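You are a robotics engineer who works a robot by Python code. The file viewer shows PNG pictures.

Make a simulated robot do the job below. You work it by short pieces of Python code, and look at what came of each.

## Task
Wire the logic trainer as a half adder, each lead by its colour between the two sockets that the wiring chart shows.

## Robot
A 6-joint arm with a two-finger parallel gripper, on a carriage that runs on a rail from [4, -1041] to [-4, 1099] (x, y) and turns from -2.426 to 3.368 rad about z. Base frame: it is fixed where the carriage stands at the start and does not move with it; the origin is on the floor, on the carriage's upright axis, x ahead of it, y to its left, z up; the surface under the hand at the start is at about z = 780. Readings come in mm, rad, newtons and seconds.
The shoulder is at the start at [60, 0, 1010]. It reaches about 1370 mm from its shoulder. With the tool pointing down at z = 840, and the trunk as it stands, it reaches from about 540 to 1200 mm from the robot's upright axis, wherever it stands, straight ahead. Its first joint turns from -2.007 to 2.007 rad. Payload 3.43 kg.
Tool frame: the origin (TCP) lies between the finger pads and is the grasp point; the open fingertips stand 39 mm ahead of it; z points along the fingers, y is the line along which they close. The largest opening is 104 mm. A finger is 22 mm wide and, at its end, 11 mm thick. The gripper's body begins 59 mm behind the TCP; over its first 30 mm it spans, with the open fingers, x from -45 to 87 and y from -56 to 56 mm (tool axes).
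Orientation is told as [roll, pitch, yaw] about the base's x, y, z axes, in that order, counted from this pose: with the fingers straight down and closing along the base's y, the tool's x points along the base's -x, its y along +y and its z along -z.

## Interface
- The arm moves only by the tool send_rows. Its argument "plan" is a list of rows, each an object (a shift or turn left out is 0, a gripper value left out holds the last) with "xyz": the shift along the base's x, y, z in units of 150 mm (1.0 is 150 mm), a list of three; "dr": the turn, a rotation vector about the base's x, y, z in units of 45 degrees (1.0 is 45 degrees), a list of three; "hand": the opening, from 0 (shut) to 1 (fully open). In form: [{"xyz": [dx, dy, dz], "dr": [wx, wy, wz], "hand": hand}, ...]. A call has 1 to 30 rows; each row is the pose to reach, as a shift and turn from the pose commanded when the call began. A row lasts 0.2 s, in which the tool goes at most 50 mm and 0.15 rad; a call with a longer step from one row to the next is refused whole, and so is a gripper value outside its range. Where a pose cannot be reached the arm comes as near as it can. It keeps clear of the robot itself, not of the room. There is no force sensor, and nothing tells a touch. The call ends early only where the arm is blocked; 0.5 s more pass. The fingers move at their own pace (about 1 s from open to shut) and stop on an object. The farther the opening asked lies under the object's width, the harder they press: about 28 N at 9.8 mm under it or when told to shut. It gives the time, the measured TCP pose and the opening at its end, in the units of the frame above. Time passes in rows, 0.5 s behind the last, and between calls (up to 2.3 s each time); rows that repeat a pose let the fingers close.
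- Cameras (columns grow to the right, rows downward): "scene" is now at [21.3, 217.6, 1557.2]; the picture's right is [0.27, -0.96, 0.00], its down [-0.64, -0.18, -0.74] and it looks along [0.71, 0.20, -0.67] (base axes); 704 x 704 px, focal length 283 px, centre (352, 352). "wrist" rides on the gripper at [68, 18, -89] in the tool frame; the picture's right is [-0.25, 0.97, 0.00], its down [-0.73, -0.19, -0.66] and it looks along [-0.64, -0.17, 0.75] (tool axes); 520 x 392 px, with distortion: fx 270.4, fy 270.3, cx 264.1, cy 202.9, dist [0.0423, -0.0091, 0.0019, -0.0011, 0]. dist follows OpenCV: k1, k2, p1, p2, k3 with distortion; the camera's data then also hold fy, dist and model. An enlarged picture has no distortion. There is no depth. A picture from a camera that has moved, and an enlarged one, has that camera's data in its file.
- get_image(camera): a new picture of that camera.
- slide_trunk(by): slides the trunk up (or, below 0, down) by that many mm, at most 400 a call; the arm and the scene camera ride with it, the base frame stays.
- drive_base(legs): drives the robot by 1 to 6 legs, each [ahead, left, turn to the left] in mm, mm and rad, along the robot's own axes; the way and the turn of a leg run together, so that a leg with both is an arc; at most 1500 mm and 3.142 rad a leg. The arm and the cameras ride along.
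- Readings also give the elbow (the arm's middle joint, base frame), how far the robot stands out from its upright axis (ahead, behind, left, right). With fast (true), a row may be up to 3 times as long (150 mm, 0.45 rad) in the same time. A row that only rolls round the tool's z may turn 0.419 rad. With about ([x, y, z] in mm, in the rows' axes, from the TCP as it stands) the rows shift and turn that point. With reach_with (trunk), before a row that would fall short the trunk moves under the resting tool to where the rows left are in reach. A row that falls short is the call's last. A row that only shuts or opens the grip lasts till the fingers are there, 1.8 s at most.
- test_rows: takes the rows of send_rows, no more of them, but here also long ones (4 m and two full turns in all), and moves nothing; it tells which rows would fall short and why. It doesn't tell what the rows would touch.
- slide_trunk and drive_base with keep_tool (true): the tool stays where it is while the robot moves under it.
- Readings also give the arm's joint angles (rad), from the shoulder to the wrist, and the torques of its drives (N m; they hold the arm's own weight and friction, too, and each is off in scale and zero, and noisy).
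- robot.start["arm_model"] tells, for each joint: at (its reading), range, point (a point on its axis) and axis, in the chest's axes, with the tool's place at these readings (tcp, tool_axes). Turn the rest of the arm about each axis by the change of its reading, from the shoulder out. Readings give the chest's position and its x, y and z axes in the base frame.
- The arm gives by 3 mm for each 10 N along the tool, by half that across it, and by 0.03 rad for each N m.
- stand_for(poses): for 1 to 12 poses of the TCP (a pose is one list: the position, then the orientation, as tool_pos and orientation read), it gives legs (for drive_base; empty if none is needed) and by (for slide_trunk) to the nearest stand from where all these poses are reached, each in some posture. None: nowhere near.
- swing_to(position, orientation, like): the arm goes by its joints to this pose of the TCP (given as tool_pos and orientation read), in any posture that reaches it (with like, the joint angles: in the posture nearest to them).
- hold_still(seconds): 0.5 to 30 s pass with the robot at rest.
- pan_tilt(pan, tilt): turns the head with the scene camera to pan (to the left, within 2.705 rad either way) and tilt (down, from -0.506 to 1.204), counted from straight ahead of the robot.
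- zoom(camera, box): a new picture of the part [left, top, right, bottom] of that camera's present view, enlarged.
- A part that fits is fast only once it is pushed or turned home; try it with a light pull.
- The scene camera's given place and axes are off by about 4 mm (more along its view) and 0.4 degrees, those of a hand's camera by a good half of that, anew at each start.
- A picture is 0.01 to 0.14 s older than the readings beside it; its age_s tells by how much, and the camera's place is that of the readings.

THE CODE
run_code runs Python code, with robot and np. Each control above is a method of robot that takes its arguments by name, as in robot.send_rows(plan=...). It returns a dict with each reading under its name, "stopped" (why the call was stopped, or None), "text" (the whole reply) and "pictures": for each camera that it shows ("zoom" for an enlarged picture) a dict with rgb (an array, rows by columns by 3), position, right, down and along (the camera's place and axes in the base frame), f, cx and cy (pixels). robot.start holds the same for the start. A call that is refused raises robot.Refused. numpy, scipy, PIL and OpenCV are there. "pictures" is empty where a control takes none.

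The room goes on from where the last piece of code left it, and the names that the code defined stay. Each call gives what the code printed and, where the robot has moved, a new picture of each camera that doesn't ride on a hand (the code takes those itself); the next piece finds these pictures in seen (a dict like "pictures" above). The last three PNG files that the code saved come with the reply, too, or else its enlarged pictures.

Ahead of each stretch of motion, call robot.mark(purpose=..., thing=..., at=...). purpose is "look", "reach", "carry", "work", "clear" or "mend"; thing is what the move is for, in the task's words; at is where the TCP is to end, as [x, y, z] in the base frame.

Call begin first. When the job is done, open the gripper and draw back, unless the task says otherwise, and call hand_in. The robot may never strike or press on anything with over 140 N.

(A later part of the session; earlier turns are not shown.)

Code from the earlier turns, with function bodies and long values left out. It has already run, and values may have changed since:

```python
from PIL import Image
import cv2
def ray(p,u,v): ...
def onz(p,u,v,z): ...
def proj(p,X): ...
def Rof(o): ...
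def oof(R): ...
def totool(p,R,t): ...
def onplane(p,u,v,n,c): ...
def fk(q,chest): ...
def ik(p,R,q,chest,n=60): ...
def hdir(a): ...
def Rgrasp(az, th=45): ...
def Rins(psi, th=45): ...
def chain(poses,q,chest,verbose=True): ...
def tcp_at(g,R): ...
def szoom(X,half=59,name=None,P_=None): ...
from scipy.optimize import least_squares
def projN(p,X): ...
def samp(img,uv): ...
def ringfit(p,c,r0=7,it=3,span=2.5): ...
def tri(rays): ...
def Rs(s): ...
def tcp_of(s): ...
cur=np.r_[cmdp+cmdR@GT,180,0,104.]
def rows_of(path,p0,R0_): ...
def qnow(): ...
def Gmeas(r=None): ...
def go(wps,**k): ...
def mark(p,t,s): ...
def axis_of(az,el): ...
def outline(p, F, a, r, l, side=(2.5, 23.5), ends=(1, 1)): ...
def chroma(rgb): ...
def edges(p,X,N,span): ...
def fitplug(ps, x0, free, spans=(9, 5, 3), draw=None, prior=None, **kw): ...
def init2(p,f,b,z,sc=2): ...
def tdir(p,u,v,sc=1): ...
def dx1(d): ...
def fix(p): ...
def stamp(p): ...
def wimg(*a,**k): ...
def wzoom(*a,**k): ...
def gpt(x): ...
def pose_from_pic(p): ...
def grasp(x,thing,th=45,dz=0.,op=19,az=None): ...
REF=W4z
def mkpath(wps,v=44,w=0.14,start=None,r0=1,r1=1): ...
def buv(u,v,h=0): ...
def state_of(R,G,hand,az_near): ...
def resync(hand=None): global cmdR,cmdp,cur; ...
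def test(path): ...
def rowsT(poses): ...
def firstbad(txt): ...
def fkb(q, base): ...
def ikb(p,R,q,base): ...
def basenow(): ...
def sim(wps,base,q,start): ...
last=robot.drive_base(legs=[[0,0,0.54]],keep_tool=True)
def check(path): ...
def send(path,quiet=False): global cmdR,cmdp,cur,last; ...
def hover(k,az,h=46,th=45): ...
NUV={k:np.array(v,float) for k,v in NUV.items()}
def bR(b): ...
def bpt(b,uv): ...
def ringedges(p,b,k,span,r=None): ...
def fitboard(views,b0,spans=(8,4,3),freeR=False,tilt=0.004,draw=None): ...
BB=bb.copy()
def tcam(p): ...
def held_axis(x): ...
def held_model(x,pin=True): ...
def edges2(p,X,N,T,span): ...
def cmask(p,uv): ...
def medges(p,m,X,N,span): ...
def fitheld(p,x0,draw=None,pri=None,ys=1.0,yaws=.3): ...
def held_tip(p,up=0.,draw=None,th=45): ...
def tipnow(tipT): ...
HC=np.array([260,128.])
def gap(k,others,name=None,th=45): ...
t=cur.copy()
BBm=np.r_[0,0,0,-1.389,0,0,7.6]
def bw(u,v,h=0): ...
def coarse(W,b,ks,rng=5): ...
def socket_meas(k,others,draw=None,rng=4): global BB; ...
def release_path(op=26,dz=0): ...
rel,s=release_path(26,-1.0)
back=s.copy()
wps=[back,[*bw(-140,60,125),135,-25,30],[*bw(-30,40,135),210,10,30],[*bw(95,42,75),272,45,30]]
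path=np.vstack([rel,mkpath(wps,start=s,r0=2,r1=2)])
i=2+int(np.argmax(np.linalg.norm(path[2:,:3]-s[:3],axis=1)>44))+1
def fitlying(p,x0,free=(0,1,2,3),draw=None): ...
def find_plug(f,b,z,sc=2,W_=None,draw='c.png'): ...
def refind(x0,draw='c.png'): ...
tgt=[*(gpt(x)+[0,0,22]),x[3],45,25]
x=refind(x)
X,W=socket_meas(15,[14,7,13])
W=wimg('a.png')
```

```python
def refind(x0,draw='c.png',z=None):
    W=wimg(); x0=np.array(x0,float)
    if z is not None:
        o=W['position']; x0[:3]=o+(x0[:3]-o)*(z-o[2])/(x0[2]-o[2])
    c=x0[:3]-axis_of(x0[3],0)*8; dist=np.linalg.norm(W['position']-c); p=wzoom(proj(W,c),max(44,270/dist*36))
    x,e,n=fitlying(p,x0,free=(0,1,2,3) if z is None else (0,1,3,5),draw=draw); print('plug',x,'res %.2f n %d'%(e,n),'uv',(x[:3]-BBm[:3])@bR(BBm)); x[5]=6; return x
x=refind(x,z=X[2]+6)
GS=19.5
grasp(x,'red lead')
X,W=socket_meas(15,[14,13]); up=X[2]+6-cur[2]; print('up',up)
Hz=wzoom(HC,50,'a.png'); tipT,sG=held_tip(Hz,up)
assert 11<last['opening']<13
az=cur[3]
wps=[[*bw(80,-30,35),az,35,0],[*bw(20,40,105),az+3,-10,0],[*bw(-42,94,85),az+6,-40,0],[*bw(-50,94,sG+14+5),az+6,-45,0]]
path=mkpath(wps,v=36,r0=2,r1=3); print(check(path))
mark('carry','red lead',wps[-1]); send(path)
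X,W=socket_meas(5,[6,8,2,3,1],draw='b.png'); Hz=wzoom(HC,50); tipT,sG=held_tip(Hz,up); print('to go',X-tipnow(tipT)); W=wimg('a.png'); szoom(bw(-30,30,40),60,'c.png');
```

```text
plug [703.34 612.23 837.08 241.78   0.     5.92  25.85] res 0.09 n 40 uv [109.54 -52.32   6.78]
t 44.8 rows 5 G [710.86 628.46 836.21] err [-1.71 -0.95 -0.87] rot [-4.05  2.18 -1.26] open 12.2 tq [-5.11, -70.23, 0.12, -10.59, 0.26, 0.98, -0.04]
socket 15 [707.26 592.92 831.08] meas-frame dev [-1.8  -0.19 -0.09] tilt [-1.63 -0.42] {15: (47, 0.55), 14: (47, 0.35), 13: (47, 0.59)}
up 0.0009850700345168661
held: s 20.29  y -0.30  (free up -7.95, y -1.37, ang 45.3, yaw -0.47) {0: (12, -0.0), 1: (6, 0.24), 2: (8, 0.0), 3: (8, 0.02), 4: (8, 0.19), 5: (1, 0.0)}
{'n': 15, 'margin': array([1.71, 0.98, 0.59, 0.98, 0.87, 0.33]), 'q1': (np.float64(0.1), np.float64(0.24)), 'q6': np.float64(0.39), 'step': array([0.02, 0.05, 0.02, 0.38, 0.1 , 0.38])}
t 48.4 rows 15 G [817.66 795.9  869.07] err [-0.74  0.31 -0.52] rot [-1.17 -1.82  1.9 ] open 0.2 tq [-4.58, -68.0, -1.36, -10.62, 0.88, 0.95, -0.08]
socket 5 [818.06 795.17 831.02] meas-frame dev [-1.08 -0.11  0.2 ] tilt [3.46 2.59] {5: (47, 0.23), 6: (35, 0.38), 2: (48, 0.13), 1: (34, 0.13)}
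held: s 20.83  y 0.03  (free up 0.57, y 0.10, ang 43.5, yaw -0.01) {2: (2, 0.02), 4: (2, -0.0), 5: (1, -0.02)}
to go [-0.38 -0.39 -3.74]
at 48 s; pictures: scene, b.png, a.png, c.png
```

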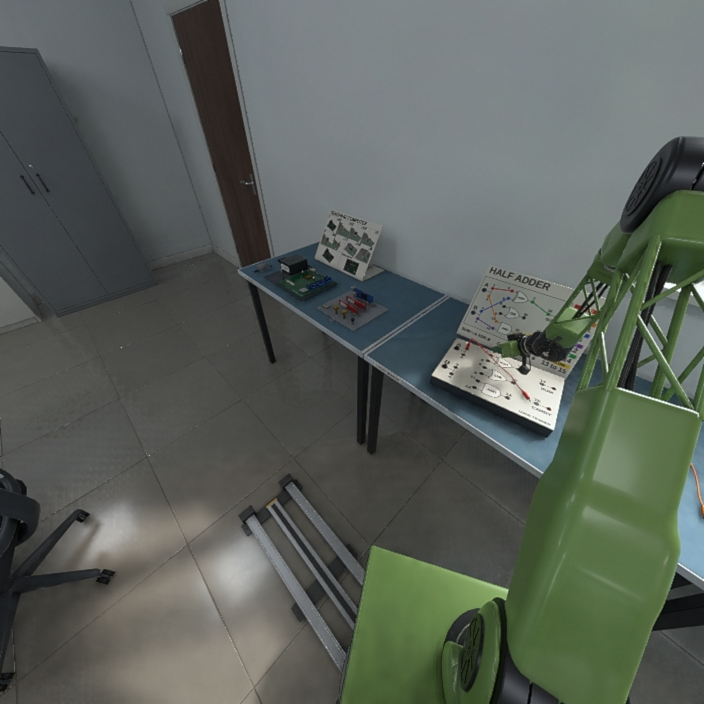

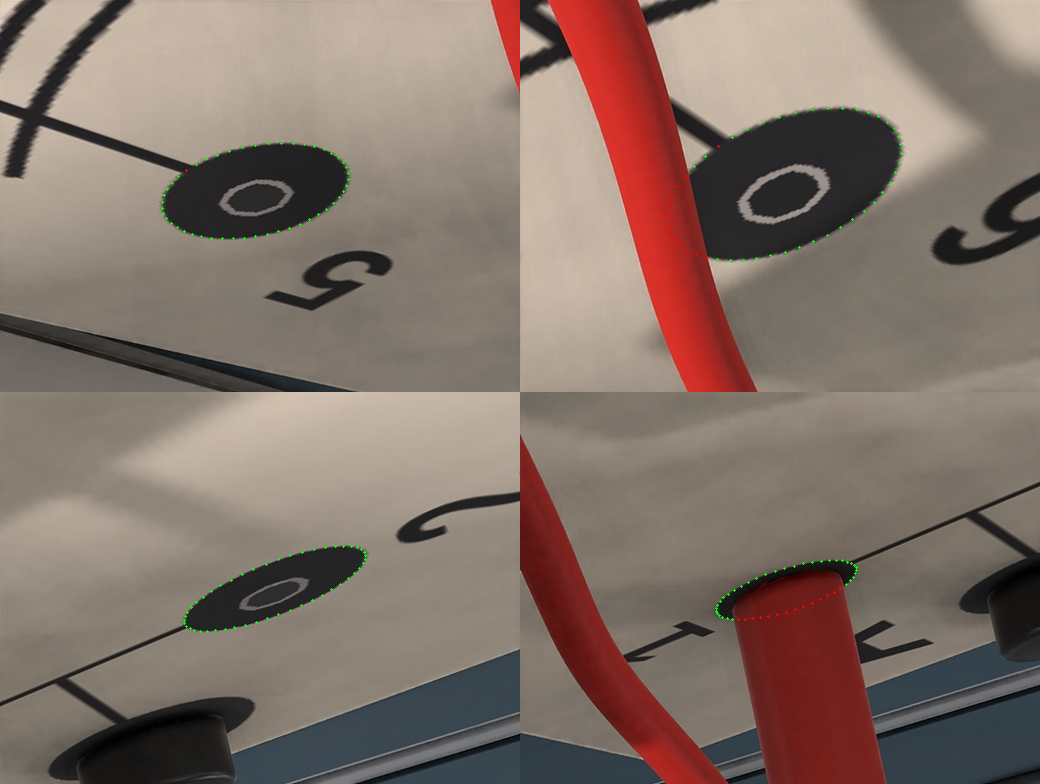

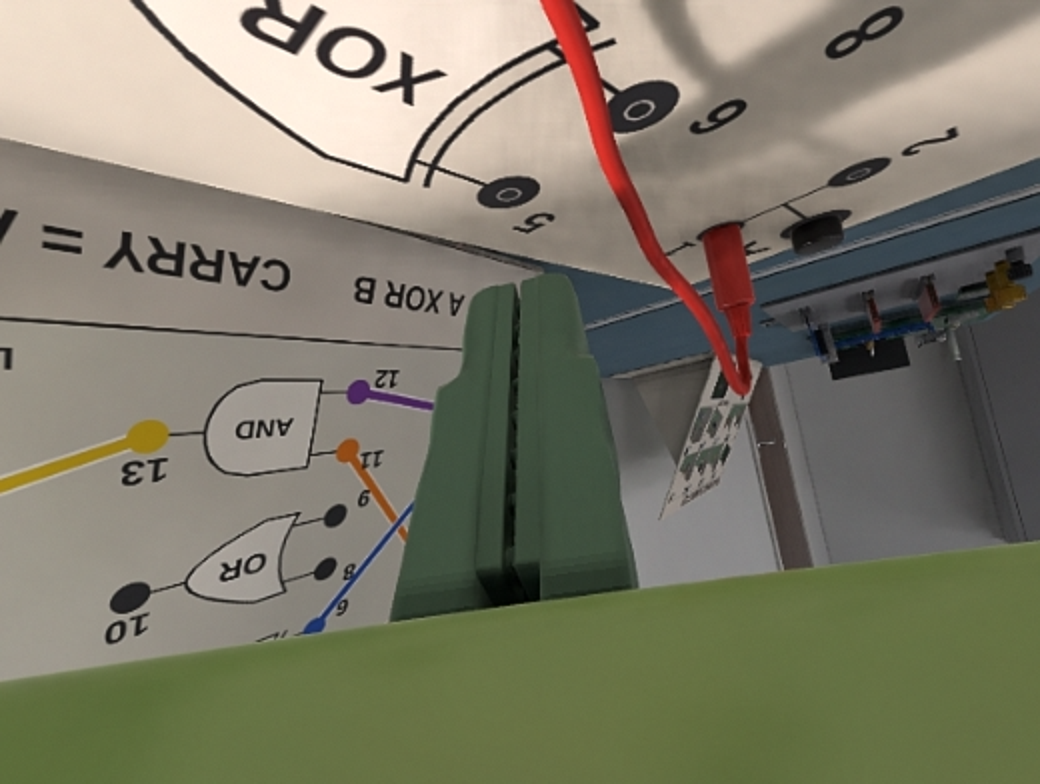

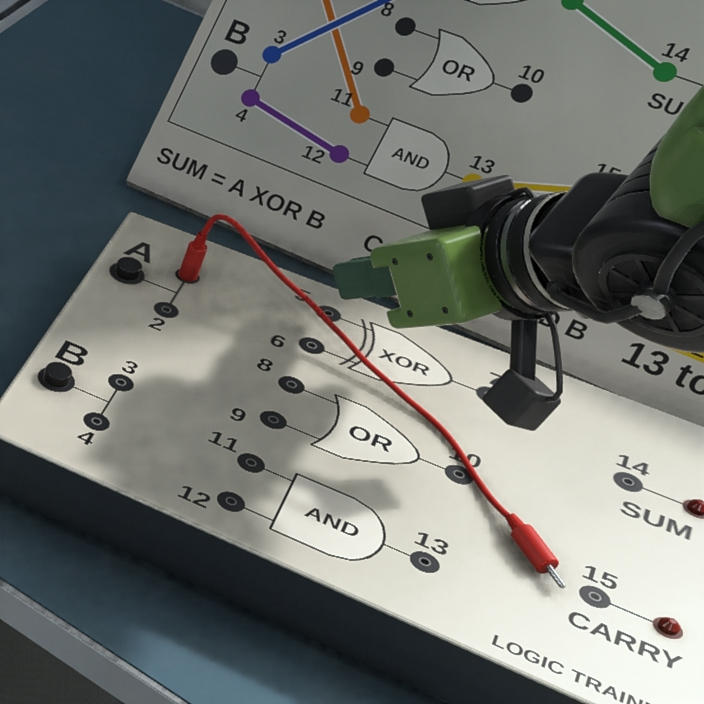

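```python
import os,glob
fs=sorted(glob.glob('*'),key=os.path.getmtime); print(len(fs),fs[-40:])
```

```text
9 ['now.json', 'printed.txt', 'chart.png', 'board.png', 'leads.png', 'b.png', 'a.png', 'c.png', 'pics']
at 48 s; pictures: none, as the robot has not moved
```

```python
fs=sorted(glob.glob('pics/*'),key=os.path.getmtime); print(len(fs),fs[-40:])
```

```text
288 ['pics/112_zoom.png', 'pics/004_zoom.json', 'pics/159_zoom.png', 'pics/119_zoom.png', 'pics/088_zoom.png', 'pics/162_zoom.json', 'pics/184_scene.json', 'pics/129_zoom.png', 'pics/172_zoom.png', 'pics/024_zoom.png', 'pics/183_wrist.json', 'pics/010_zoom.png', 'pics/129_zoom.json', 'pics/110_zoom.json', 'pics/136_zoom.png', 'pics/132_zoom.png', 'pics/082_zoom.png', 'pics/185_zoom.png', 'pics/003_zoom.png', 'pics/102_zoom.json', 'pics/146_scene.png', 'pics/072_zoom.png', 'pics/180_zoom.png', 'pics/028_zoom.png', 'pics/034_scene.json', 'pics/091_zoom.json', 'pics/002_zoom.png', 'pics/028_zoom.json', 'pics/162_zoom.png', 'pics/085_zoom.png', 'pics/161_zoom.json', 'pics/079_wrist.png', 'pics/026_zoom.png', 'pics/005_zoom.json', 'pics/178_zoom.png', 'pics/001_scene.json', 'pics/134_wrist.json', 'pics/086_zoom.png', 'pics/019_scene.png', 'pics/131_zoom.json']
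at 48 s; pictures: none, as the robot has not moved
```

```python
fs=sorted(glob.glob('pics/*.png')); print(fs[-24:])
ims=[np.array(Image.open(f).convert('RGB').resize((346,261))) for f in fs[-18:-6]]
Image.fromarray(np.vstack([np.hstack(ims[i:i+3]) for i in range(0,12,3)])).save('a.png'); print(fs[-18:-6])
```

```text
['pics/159_zoom.png', 'pics/160_wrist.png', 'pics/161_zoom.png', 'pics/162_zoom.png', 'pics/163_zoom.png', 'pics/164_wrist.png', 'pics/165_scene.png', 'pics/166_wrist.png', 'pics/167_zoom.png', 'pics/170_wrist.png', 'pics/171_zoom.png', 'pics/172_zoom.png', 'pics/173_zoom.png', 'pics/174_zoom.png', 'pics/177_wrist.png', 'pics/178_zoom.png', 'pics/179_zoom.png', 'pics/180_zoom.png', 'pics/181_zoom.png', 'pics/182_zoom.png', 'pics/183_wrist.png', 'pics/184_scene.png', 'pics/185_zoom.png', 'pics/186_scene.png']
['pics/165_scene.png', 'pics/166_wrist.png', 'pics/167_zoom.png', 'pics/170_wrist.png', 'pics/171_zoom.png', 'pics/172_zoom.png', 'pics/173_zoom.png', 'pics/174_zoom.png', 'pics/177_wrist.png', 'pics/178_zoom.png', 'pics/179_zoom.png', 'pics/180_zoom.png']
at 48 s; pictures: a.png
```

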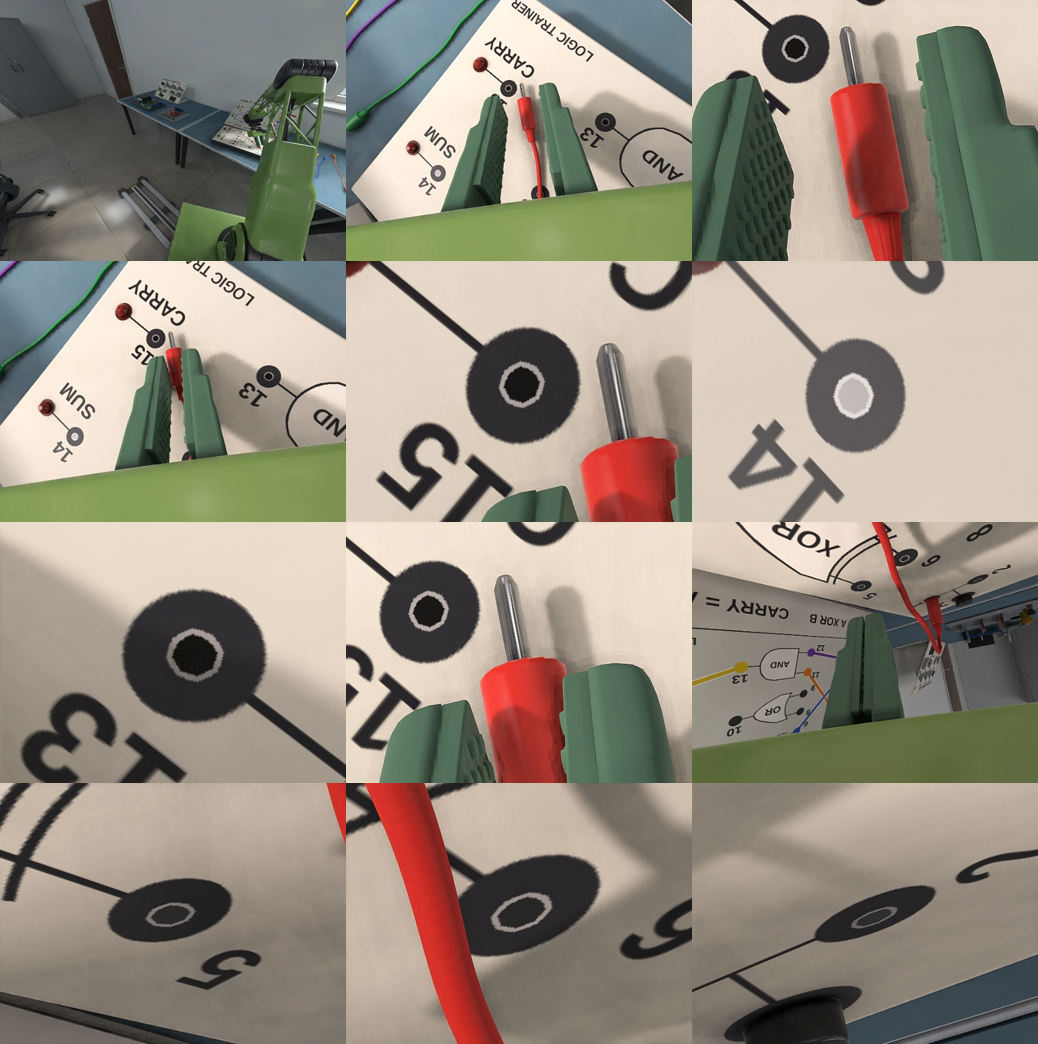

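```python
import json
def loadpic(n):
    f=glob.glob('pics/%03d_*.png'%n)[0]; j=json.load(open(f.replace('.png','.json'))); j['rgb']=np.array(Image.open(f).convert('RGB'))
    for k in('position','right','down','along'): j[k]=np.array(j[k])
    return j
g2=loadpic(174); print({k:v for k,v in g2.items() if k!='rgb'})
# resample first grip into the same view
s=REF['f']/g2['f']; Mx=np.array([[s,0,REF['cx']-s*g2['cx']],[0,s,REF['cy']-s*g2['cy']]])
g1=cv2.warpAffine(REF['rgb'],Mx,(520,392),flags=cv2.WARP_INVERSE_MAP|cv2.INTER_CUBIC)
Image.fromarray(np.hstack([g1[:,130:420],g2['rgb'][:,130:420]])).resize((1160,784),Image.BICUBIC).save('a.png')
p=szoom(cur[:3]+[0,-5,5],14,'b.png')
```

```text
{'position': array([707.6, 657.8, 966.2]), 'right': array([-0.77,  0.62, -0.18]), 'down': array([ 0.63,  0.77, -0.05]), 'along': array([ 0.1 , -0.15, -0.98]), 'f': 1409.1, 'cx': 281.1, 'cy': 584.5, 'age_s': 0.041}
at 48 s; pictures: a.png, b.png
```

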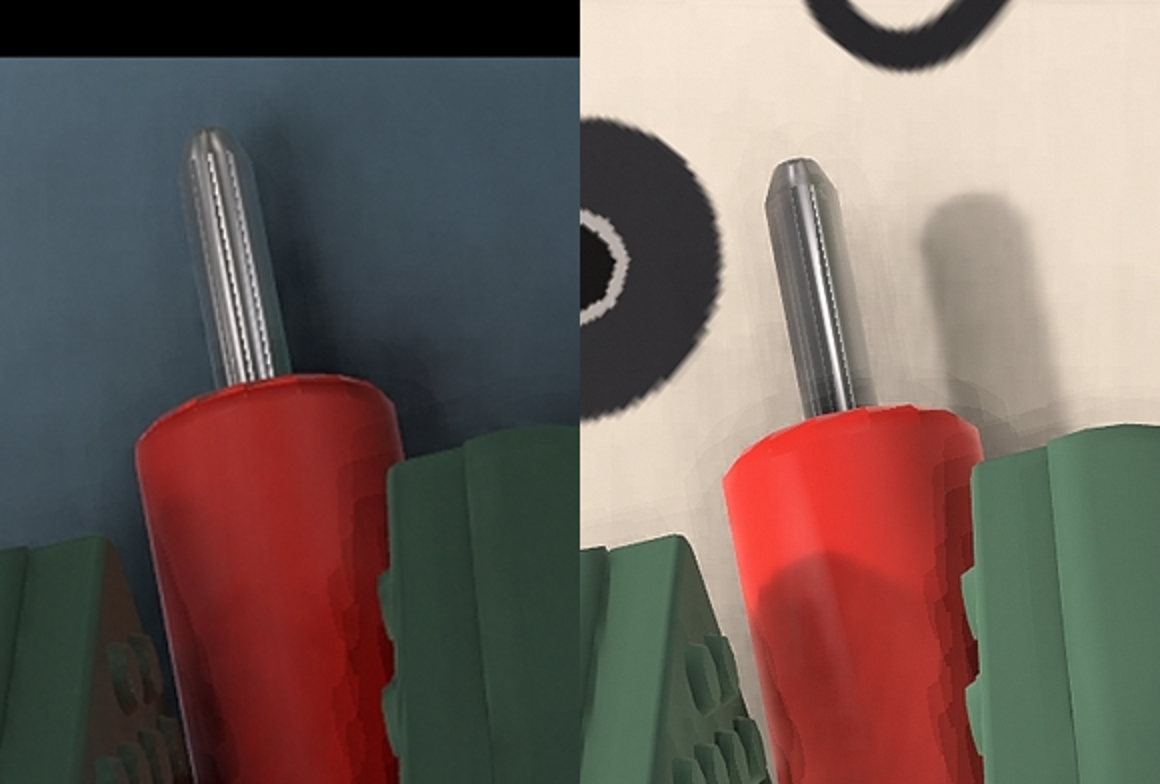

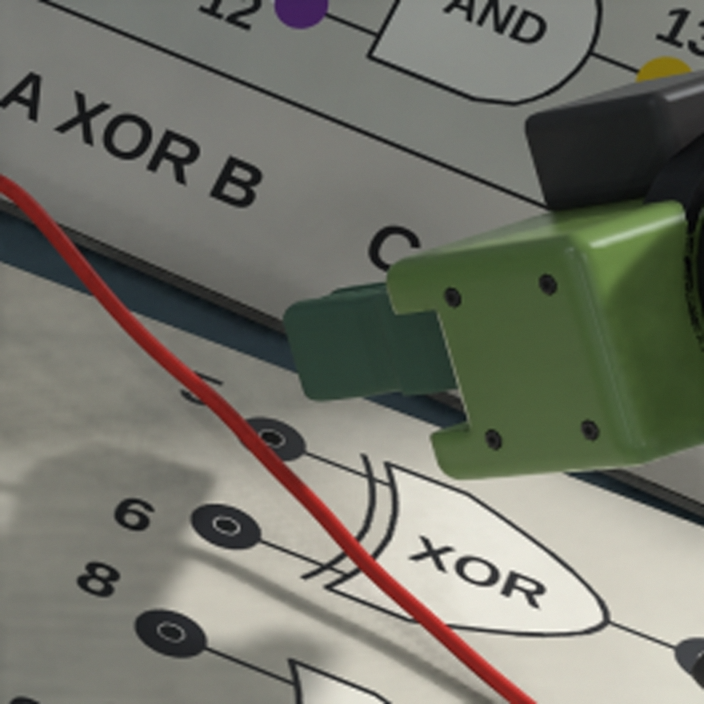

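```python
def scene_board(ks,c=(0,0),half=59,name=None):
    # scene picture with its pose corrected so that the board sits at BBm
    P=robot.get_image(camera='scene')['pictures']['scene']; p=szoom(bw(*c,0)+SOFF,half,name,P)
    b=BBm.copy(); b[:3]+=SOFF; b[:3]+=coarse_scene(p,b,ks)
    b,info=fitboard([(p,k) for k in ks],b,spans=(5,3,2.5))
    Rr=bR(BBm)@bR(b).T; q=dict(p); q['position']=BBm[:3]+Rr@(p['position']-b[:3])
    for k in('right','down','along'): q[k]=Rr@p[k]
    return q,b,info
def coarse_scene(p,b,ks):
    g=np.log(p['rgb'].astype(float).mean(2)+8); t=np.linspace(0,2*np.pi,12,endpoint=False); n=np.c_[np.cos(t),np.sin(t)]
    I=np.vstack([bpt(b,NUV[k]+5.4*n) for k in ks]); O=np.vstack([bpt(b,NUV[k]+10*n) for k in ks])
    r=np.arange(-24,24.1,1.); Dl=np.array(np.meshgrid(r,r,[0.])).reshape(3,-1).T
    a=samp(g,projN(p,(I[None]+Dl[:,None]).reshape(-1,3))).reshape(len(Dl),-1); o=samp(g,projN(p,(O[None]+Dl[:,None]).reshape(-1,3))).reshape(len(Dl),-1)
    return Dl[np.argmax(np.clip(o-a,-.3,.9).sum(1))]
SOFF=np.array([0,0,8.])
q,b,info=scene_board([2,3,4,6,8,9,11,12,13,14,15],(10,0),62,'a.png'); print(b[:3]-BBm[:3],info)
SOFF=b[:3]-BBm[:3]
x0=np.r_[bw(109.5,-52.3,6),241.8,0,6,25.85]
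x,e,n=fitlying(q,x0,free=(0,1,3),draw='b.png'); print(x,e,(x[:3]-BBm[:3])@bR(BBm))
```

```text
[-0.45  2.8  10.38] {2: (48, 0.17), 3: (48, 0.26), 4: (48, 0.24), 6: (48, 0.24), 8: (48, 0.21), 9: (48, 0.21), 11: (48, 0.22), 12: (48, 0.15), 13: (48, 0.19), 14: (48, 0.13), 15: (48, 0.16)}
[703.98 617.23 836.3  234.91   0.     6.    25.85] 0.4438462260717751 [104.74 -50.79   6.  ]
at 48 s; pictures: a.png, b.png
```

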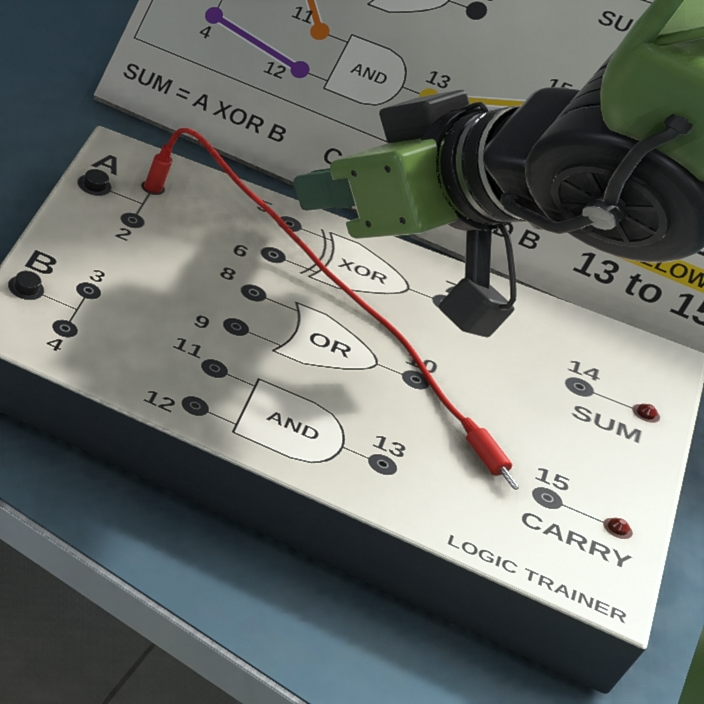

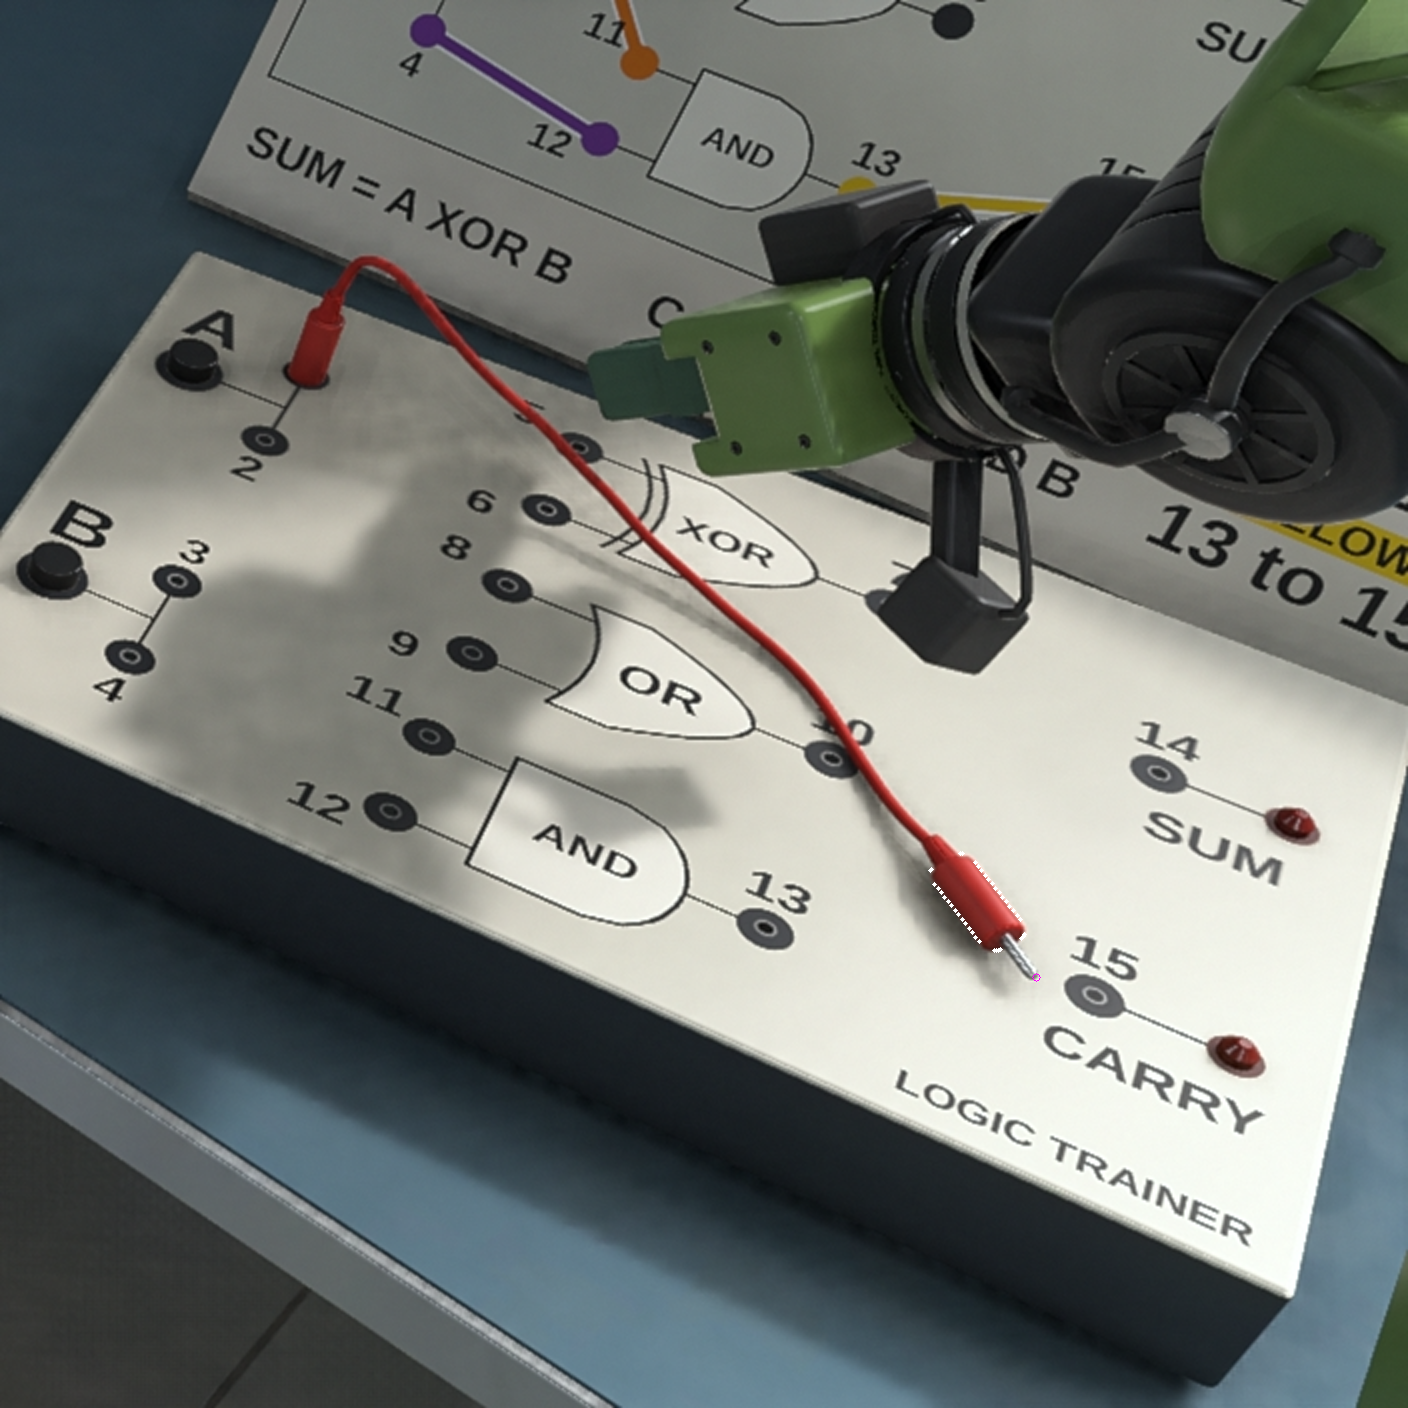

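```python
tgt=[*(gpt(x)+[0,0,22]),x[3],45,25]
wps=[[*bw(-35,90,80),246,-38,14],[*bw(35,25,100),240,10,25],[*(gpt(x)+[3,4,50]),236,41,25],tgt]
path=mkpath(wps,v=40,r0=1,r1=2); path[:,5]=np.where(np.arange(len(path))<1,0,25); print(check(path))
mark('mend','red lead',tgt); send(path)
X,W=socket_meas(15,[14,13]); x=refind(x,z=X[2]+6); W=wimg('a.png')
```

```text
{'n': 14, 'margin': array([1.72, 1.  , 0.59, 1.05, 0.77, 0.42]), 'q1': (np.float64(0.11), np.float64(0.24)), 'q6': np.float64(0.37), 'step': array([0.02, 0.05, 0.03, 0.44, 0.12, 0.45])}
t 51.9 rows 14 G [714.26 633.72 858.98] err [-0.93  0.53  0.68] rot [-2.12 -0.23 -4.89] open 24.8 tq [-5.83, -69.92, 0.14, -11.03, 0.22, 0.89, -0.08]
socket 15 [707.94 593.7  829.79] meas-frame dev [-0.35  2.07  0.18] tilt [ 1.5  -1.03] {15: (47, 0.45), 14: (47, 0.32), 13: (47, 0.54)}
code9:11: RuntimeWarning: invalid value encountered in arccos
  o=p['position']; v=o-F; v=v-(v@a)*a; d=np.linalg.norm(v); v/=d; w=np.cross(a,v); ph=np.arccos(r/d)
plug [704.07 618.79 835.79 233.3    0.     5.92  25.85] res 0.06 n 40 uv [103.22 -50.41   5.49]
at 52 s; pictures: scene, c.png, a.png
```

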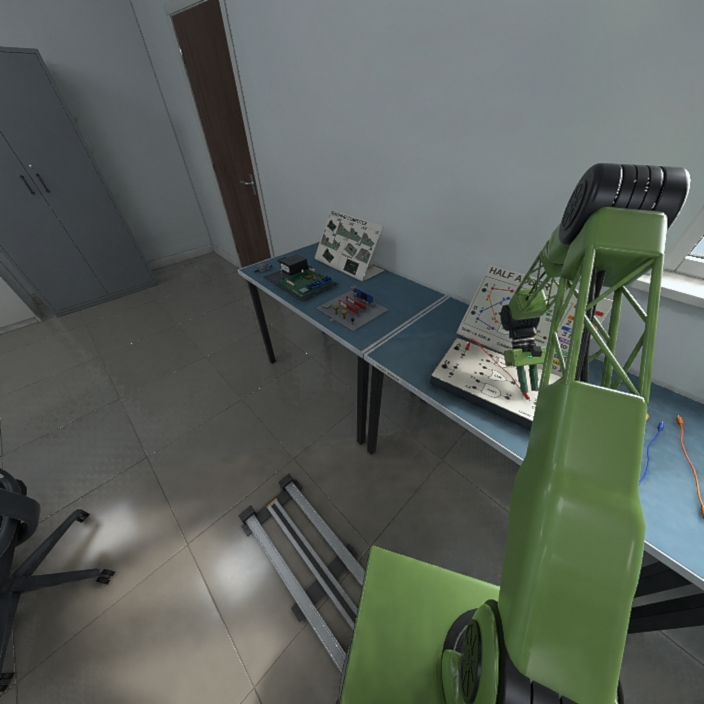

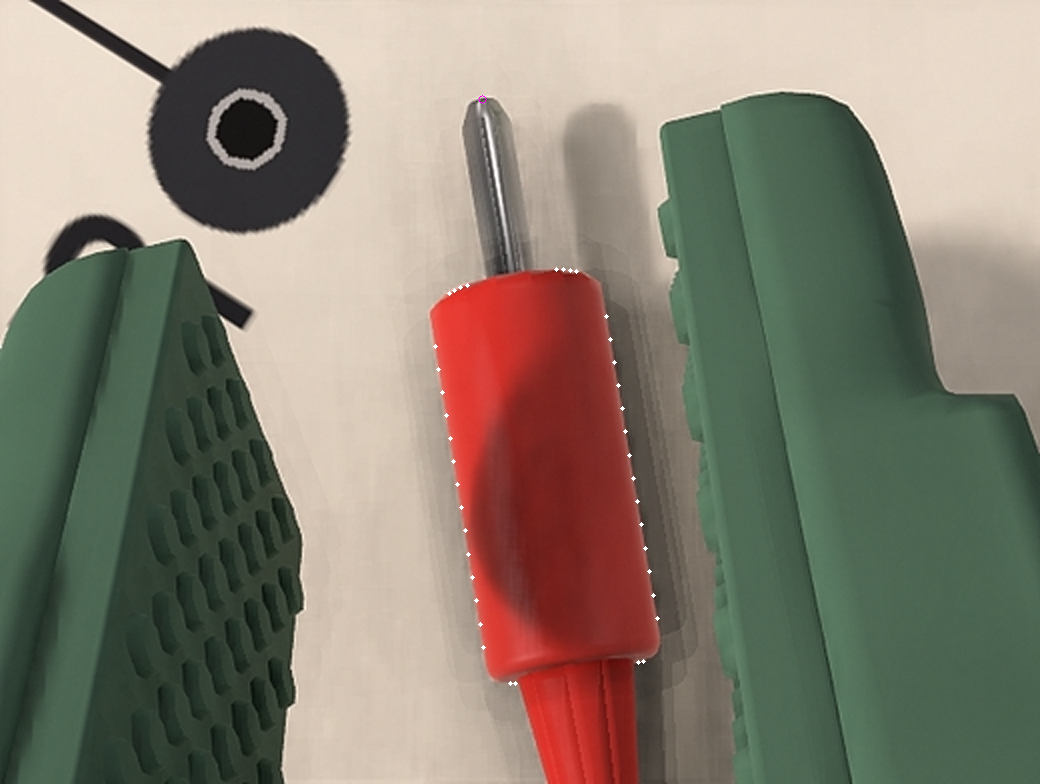

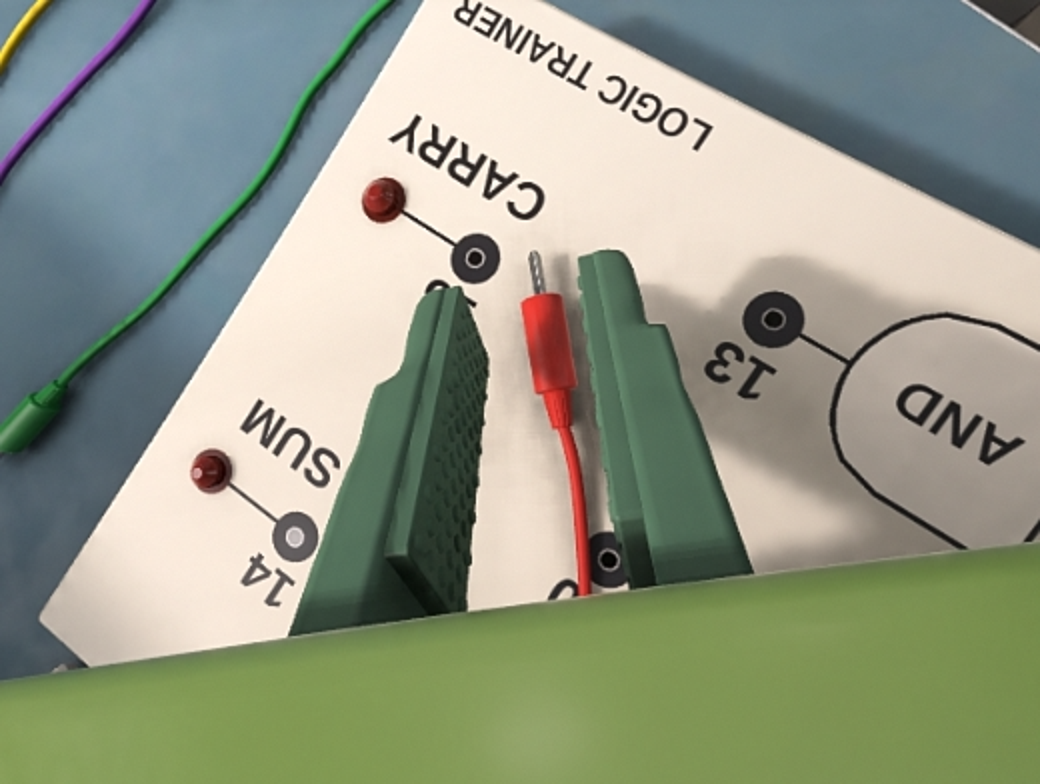

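```python
def socket_meas(k,others,draw=None,rng=4,quiet=False):
    W=wimg(); b=BBm.copy(); b[:3]-=Gmeas()-cur[:3]
    ks=[j for j in [k]+list(others) if (bpt(b,NUV[j])[0]-W['position'])@W['along']>30 and 14<projN(W,bpt(b,NUV[j]))[0][0]<506 and 10<projN(W,bpt(b,NUV[j]))[0][1]<300]
    dl=coarse(W,b,ks,rng); b[:3]+=dl
    views=[(wzoom(projN(W,bpt(b,NUV[j]))[0],44),j) for j in ks]
    b,info=fitboard(views,b,spans=(12,7,4,3),draw=draw,freeR=len(ks)>2)
    global BB; BB=b
    X=bpt(b,NUV[k])[0]; print('socket',k,X,'dev',X+Gmeas()-cur[:3]-bpt(BBm,NUV[k])[0],'tilt',b[4:6]*1000,'r %.2f'%b[6],info); return X,W
def grasp(x,thing,th=45,dz=0.,op=19,purpose='reach'):
    az=cur[3]+((x[3]-cur[3]+180)%360-180)
    tgt=[*(gpt(x)+[0,0,dz]),az,th,op]
    mark(purpose,thing,tgt)
    path=mkpath([tgt],v=12,r0=0,r1=1); path[:,5]=op
    send(list(path)+[np.r_[tgt[:5],0.]]*2)
X,W=socket_meas(15,[14,13]); x=refind(x,z=X[2]+6,draw=None)
GS=20.0
grasp(x,'red lead',dz=-1.5,purpose='mend')
X,W=socket_meas(15,[14,13]); up=X[2]+6-cur[2]; print('up',up)
Hz=wzoom(HC,50); tipT,sG=held_tip(Hz,up,draw='a.png'); G3=Hz
```

```text
socket 15 [707.93 593.69 829.77] dev [-0.35  2.06  0.16] tilt [ 1.63 -1.22] r 7.60 {15: (47, 0.39), 14: (47, 0.3), 13: (47, 0.6)}
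plug [704.08 618.77 835.77 233.29   0.     5.92  25.85] res 0.07 n 40 uv [103.24 -50.41   5.47]
t 53.4 rows 5 G [715.47 635.09 835.94] err [-0.57  0.29  1.67] rot [ 2.3 -2.6  2.7] open 11.9 tq [-3.54, -66.65, -0.23, -12.86, 0.23, -0.46, -0.16]
socket 15 [708.49 592.09 829.09] dev [0.56 0.22 0.46] tilt [ 1.99 -2.29] r 7.58 {15: (47, 0.48), 14: (47, 0.38), 13: (47, 0.56)}
up 0.8172334397644363
held: s 20.51  y 0.06  (free up -0.53, y -0.12, ang 45.8, yaw -0.39) {0: (12, 0.02), 1: (4, -0.04), 2: (8, -0.01), 3: (8, -0.04), 4: (8, -0.07), 5: (1, 0.01)}
at 53 s; pictures: scene, a.png
```

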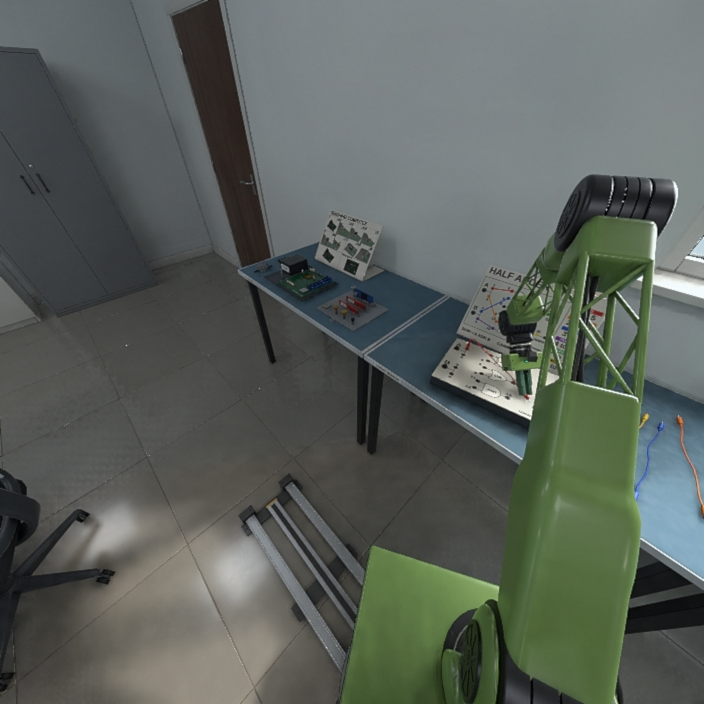

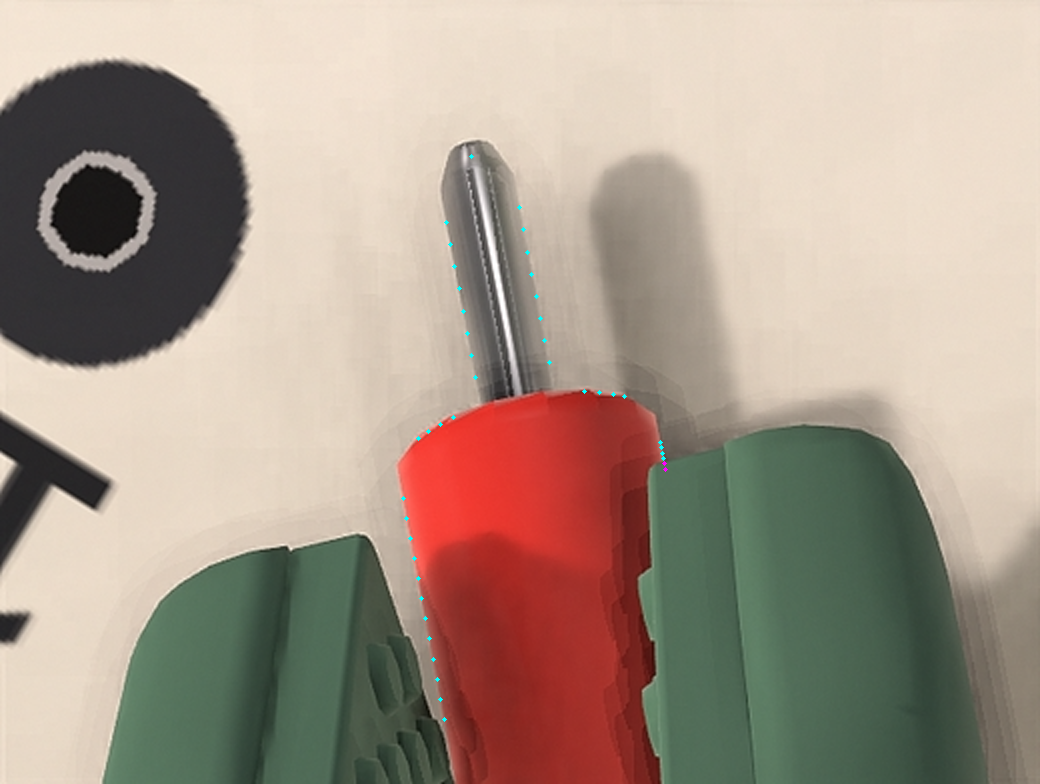

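```python
t=cur.copy(); t[:3]+=[0,0,28]-hdir(cur[3])*6
mark('carry','red lead',t); go([t],v=14,r0=2,r1=1)
Hz=wzoom(HC,50); 
if last['opening']>9: tipT,sG=held_tip(Hz,up,draw='a.png')
else: wimg('a.png')
```

```text
t 54.6 rows 4 G [717.9  638.87 862.94] err [-1.73 -0.74  0.67] rot [ 1.03 -4.3   2.81] open 11.9 tq [-4.36, -71.41, -0.16, -9.92, 0.2, 1.13, -0.12]
held: s 20.60  y 0.15  (free up -0.86, y -0.08, ang 45.8, yaw -0.08) {0: (12, -0.01), 1: (5, 0.02), 2: (8, -0.1), 3: (8, 0.02), 4: (8, -0.04), 5: (1, 0.02)}
at 55 s; pictures: scene, a.png
```

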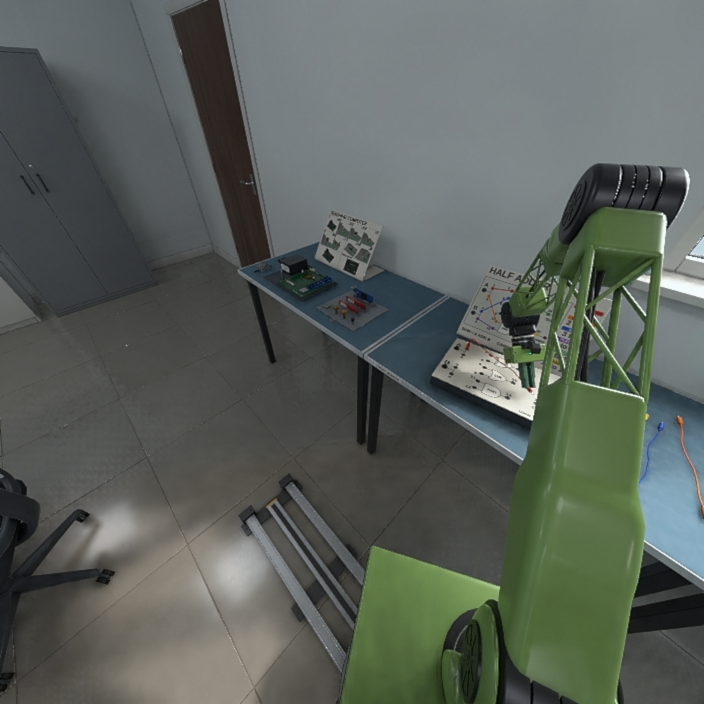

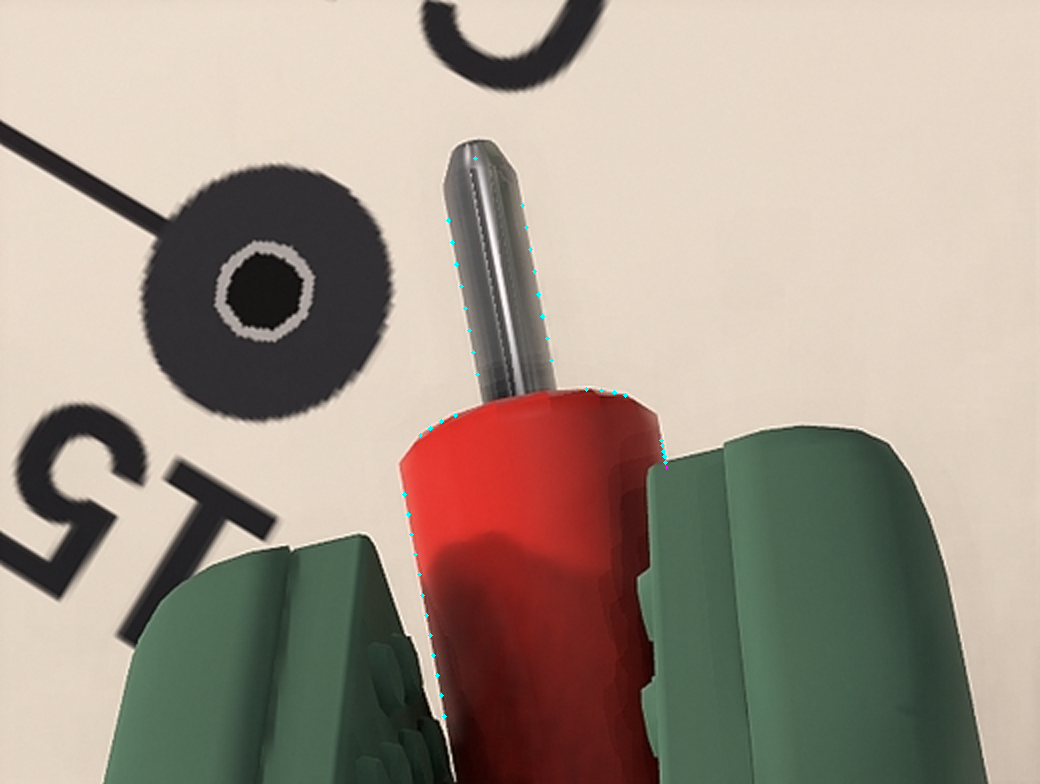

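```python
az=cur[3]
wps=[[*bw(25,35,105),az+6,-5,0],[*bw(-42,94,85),az+12,-40,0],[*bw(-50,94,sG+14+4),az+14,-45,0]]
path=mkpath(wps,v=34,w=.12,r0=2,r1=3); print(check(path))
mark('carry','red lead',wps[-1]); send(path)
X,W=socket_meas(5,[6,8,2,3,1]); Hz=wzoom(HC,50); tipT,sG=held_tip(Hz,up,draw='b.png'); print('to go',X-tipnow(tipT)); W=wimg('a.png'); szoom(bw(-70,60,40),40,'c.png');
```

```text
{'n': 17, 'margin': array([1.72, 0.98, 0.58, 0.96, 0.78, 0.32]), 'q1': (np.float64(0.11), np.float64(0.24)), 'q6': np.float64(0.36), 'step': array([0.01, 0.04, 0.02, 0.38, 0.1 , 0.39])}
t 58.7 rows 17 G [817.05 795.99 870.29] err [-1.36  0.4   1.38] rot [ 0.28 -0.89 -7.06] open 11.2 tq [-6.23, -65.29, 0.13, -11.14, 0.72, 0.73, 0.02]
socket 5 [817.94 795.12 829.48] dev [-1.82 -0.08  0.56] tilt [2.64 0.76] r 7.61 {5: (47, 0.22), 6: (47, 0.37), 2: (48, 0.18), 1: (34, 0.19)}
held: s 20.46  y 0.09  (free up 1.73, y 0.21, ang 45.6, yaw -0.63) {0: (12, 0.2), 1: (4, -0.12), 2: (8, -0.13), 3: (4, -0.27), 4: (7, 0.2), 5: (1, 0.01)}
to go [-0.24  0.3  -4.97]
at 59 s; pictures: scene, b.png, a.png, c.png
```

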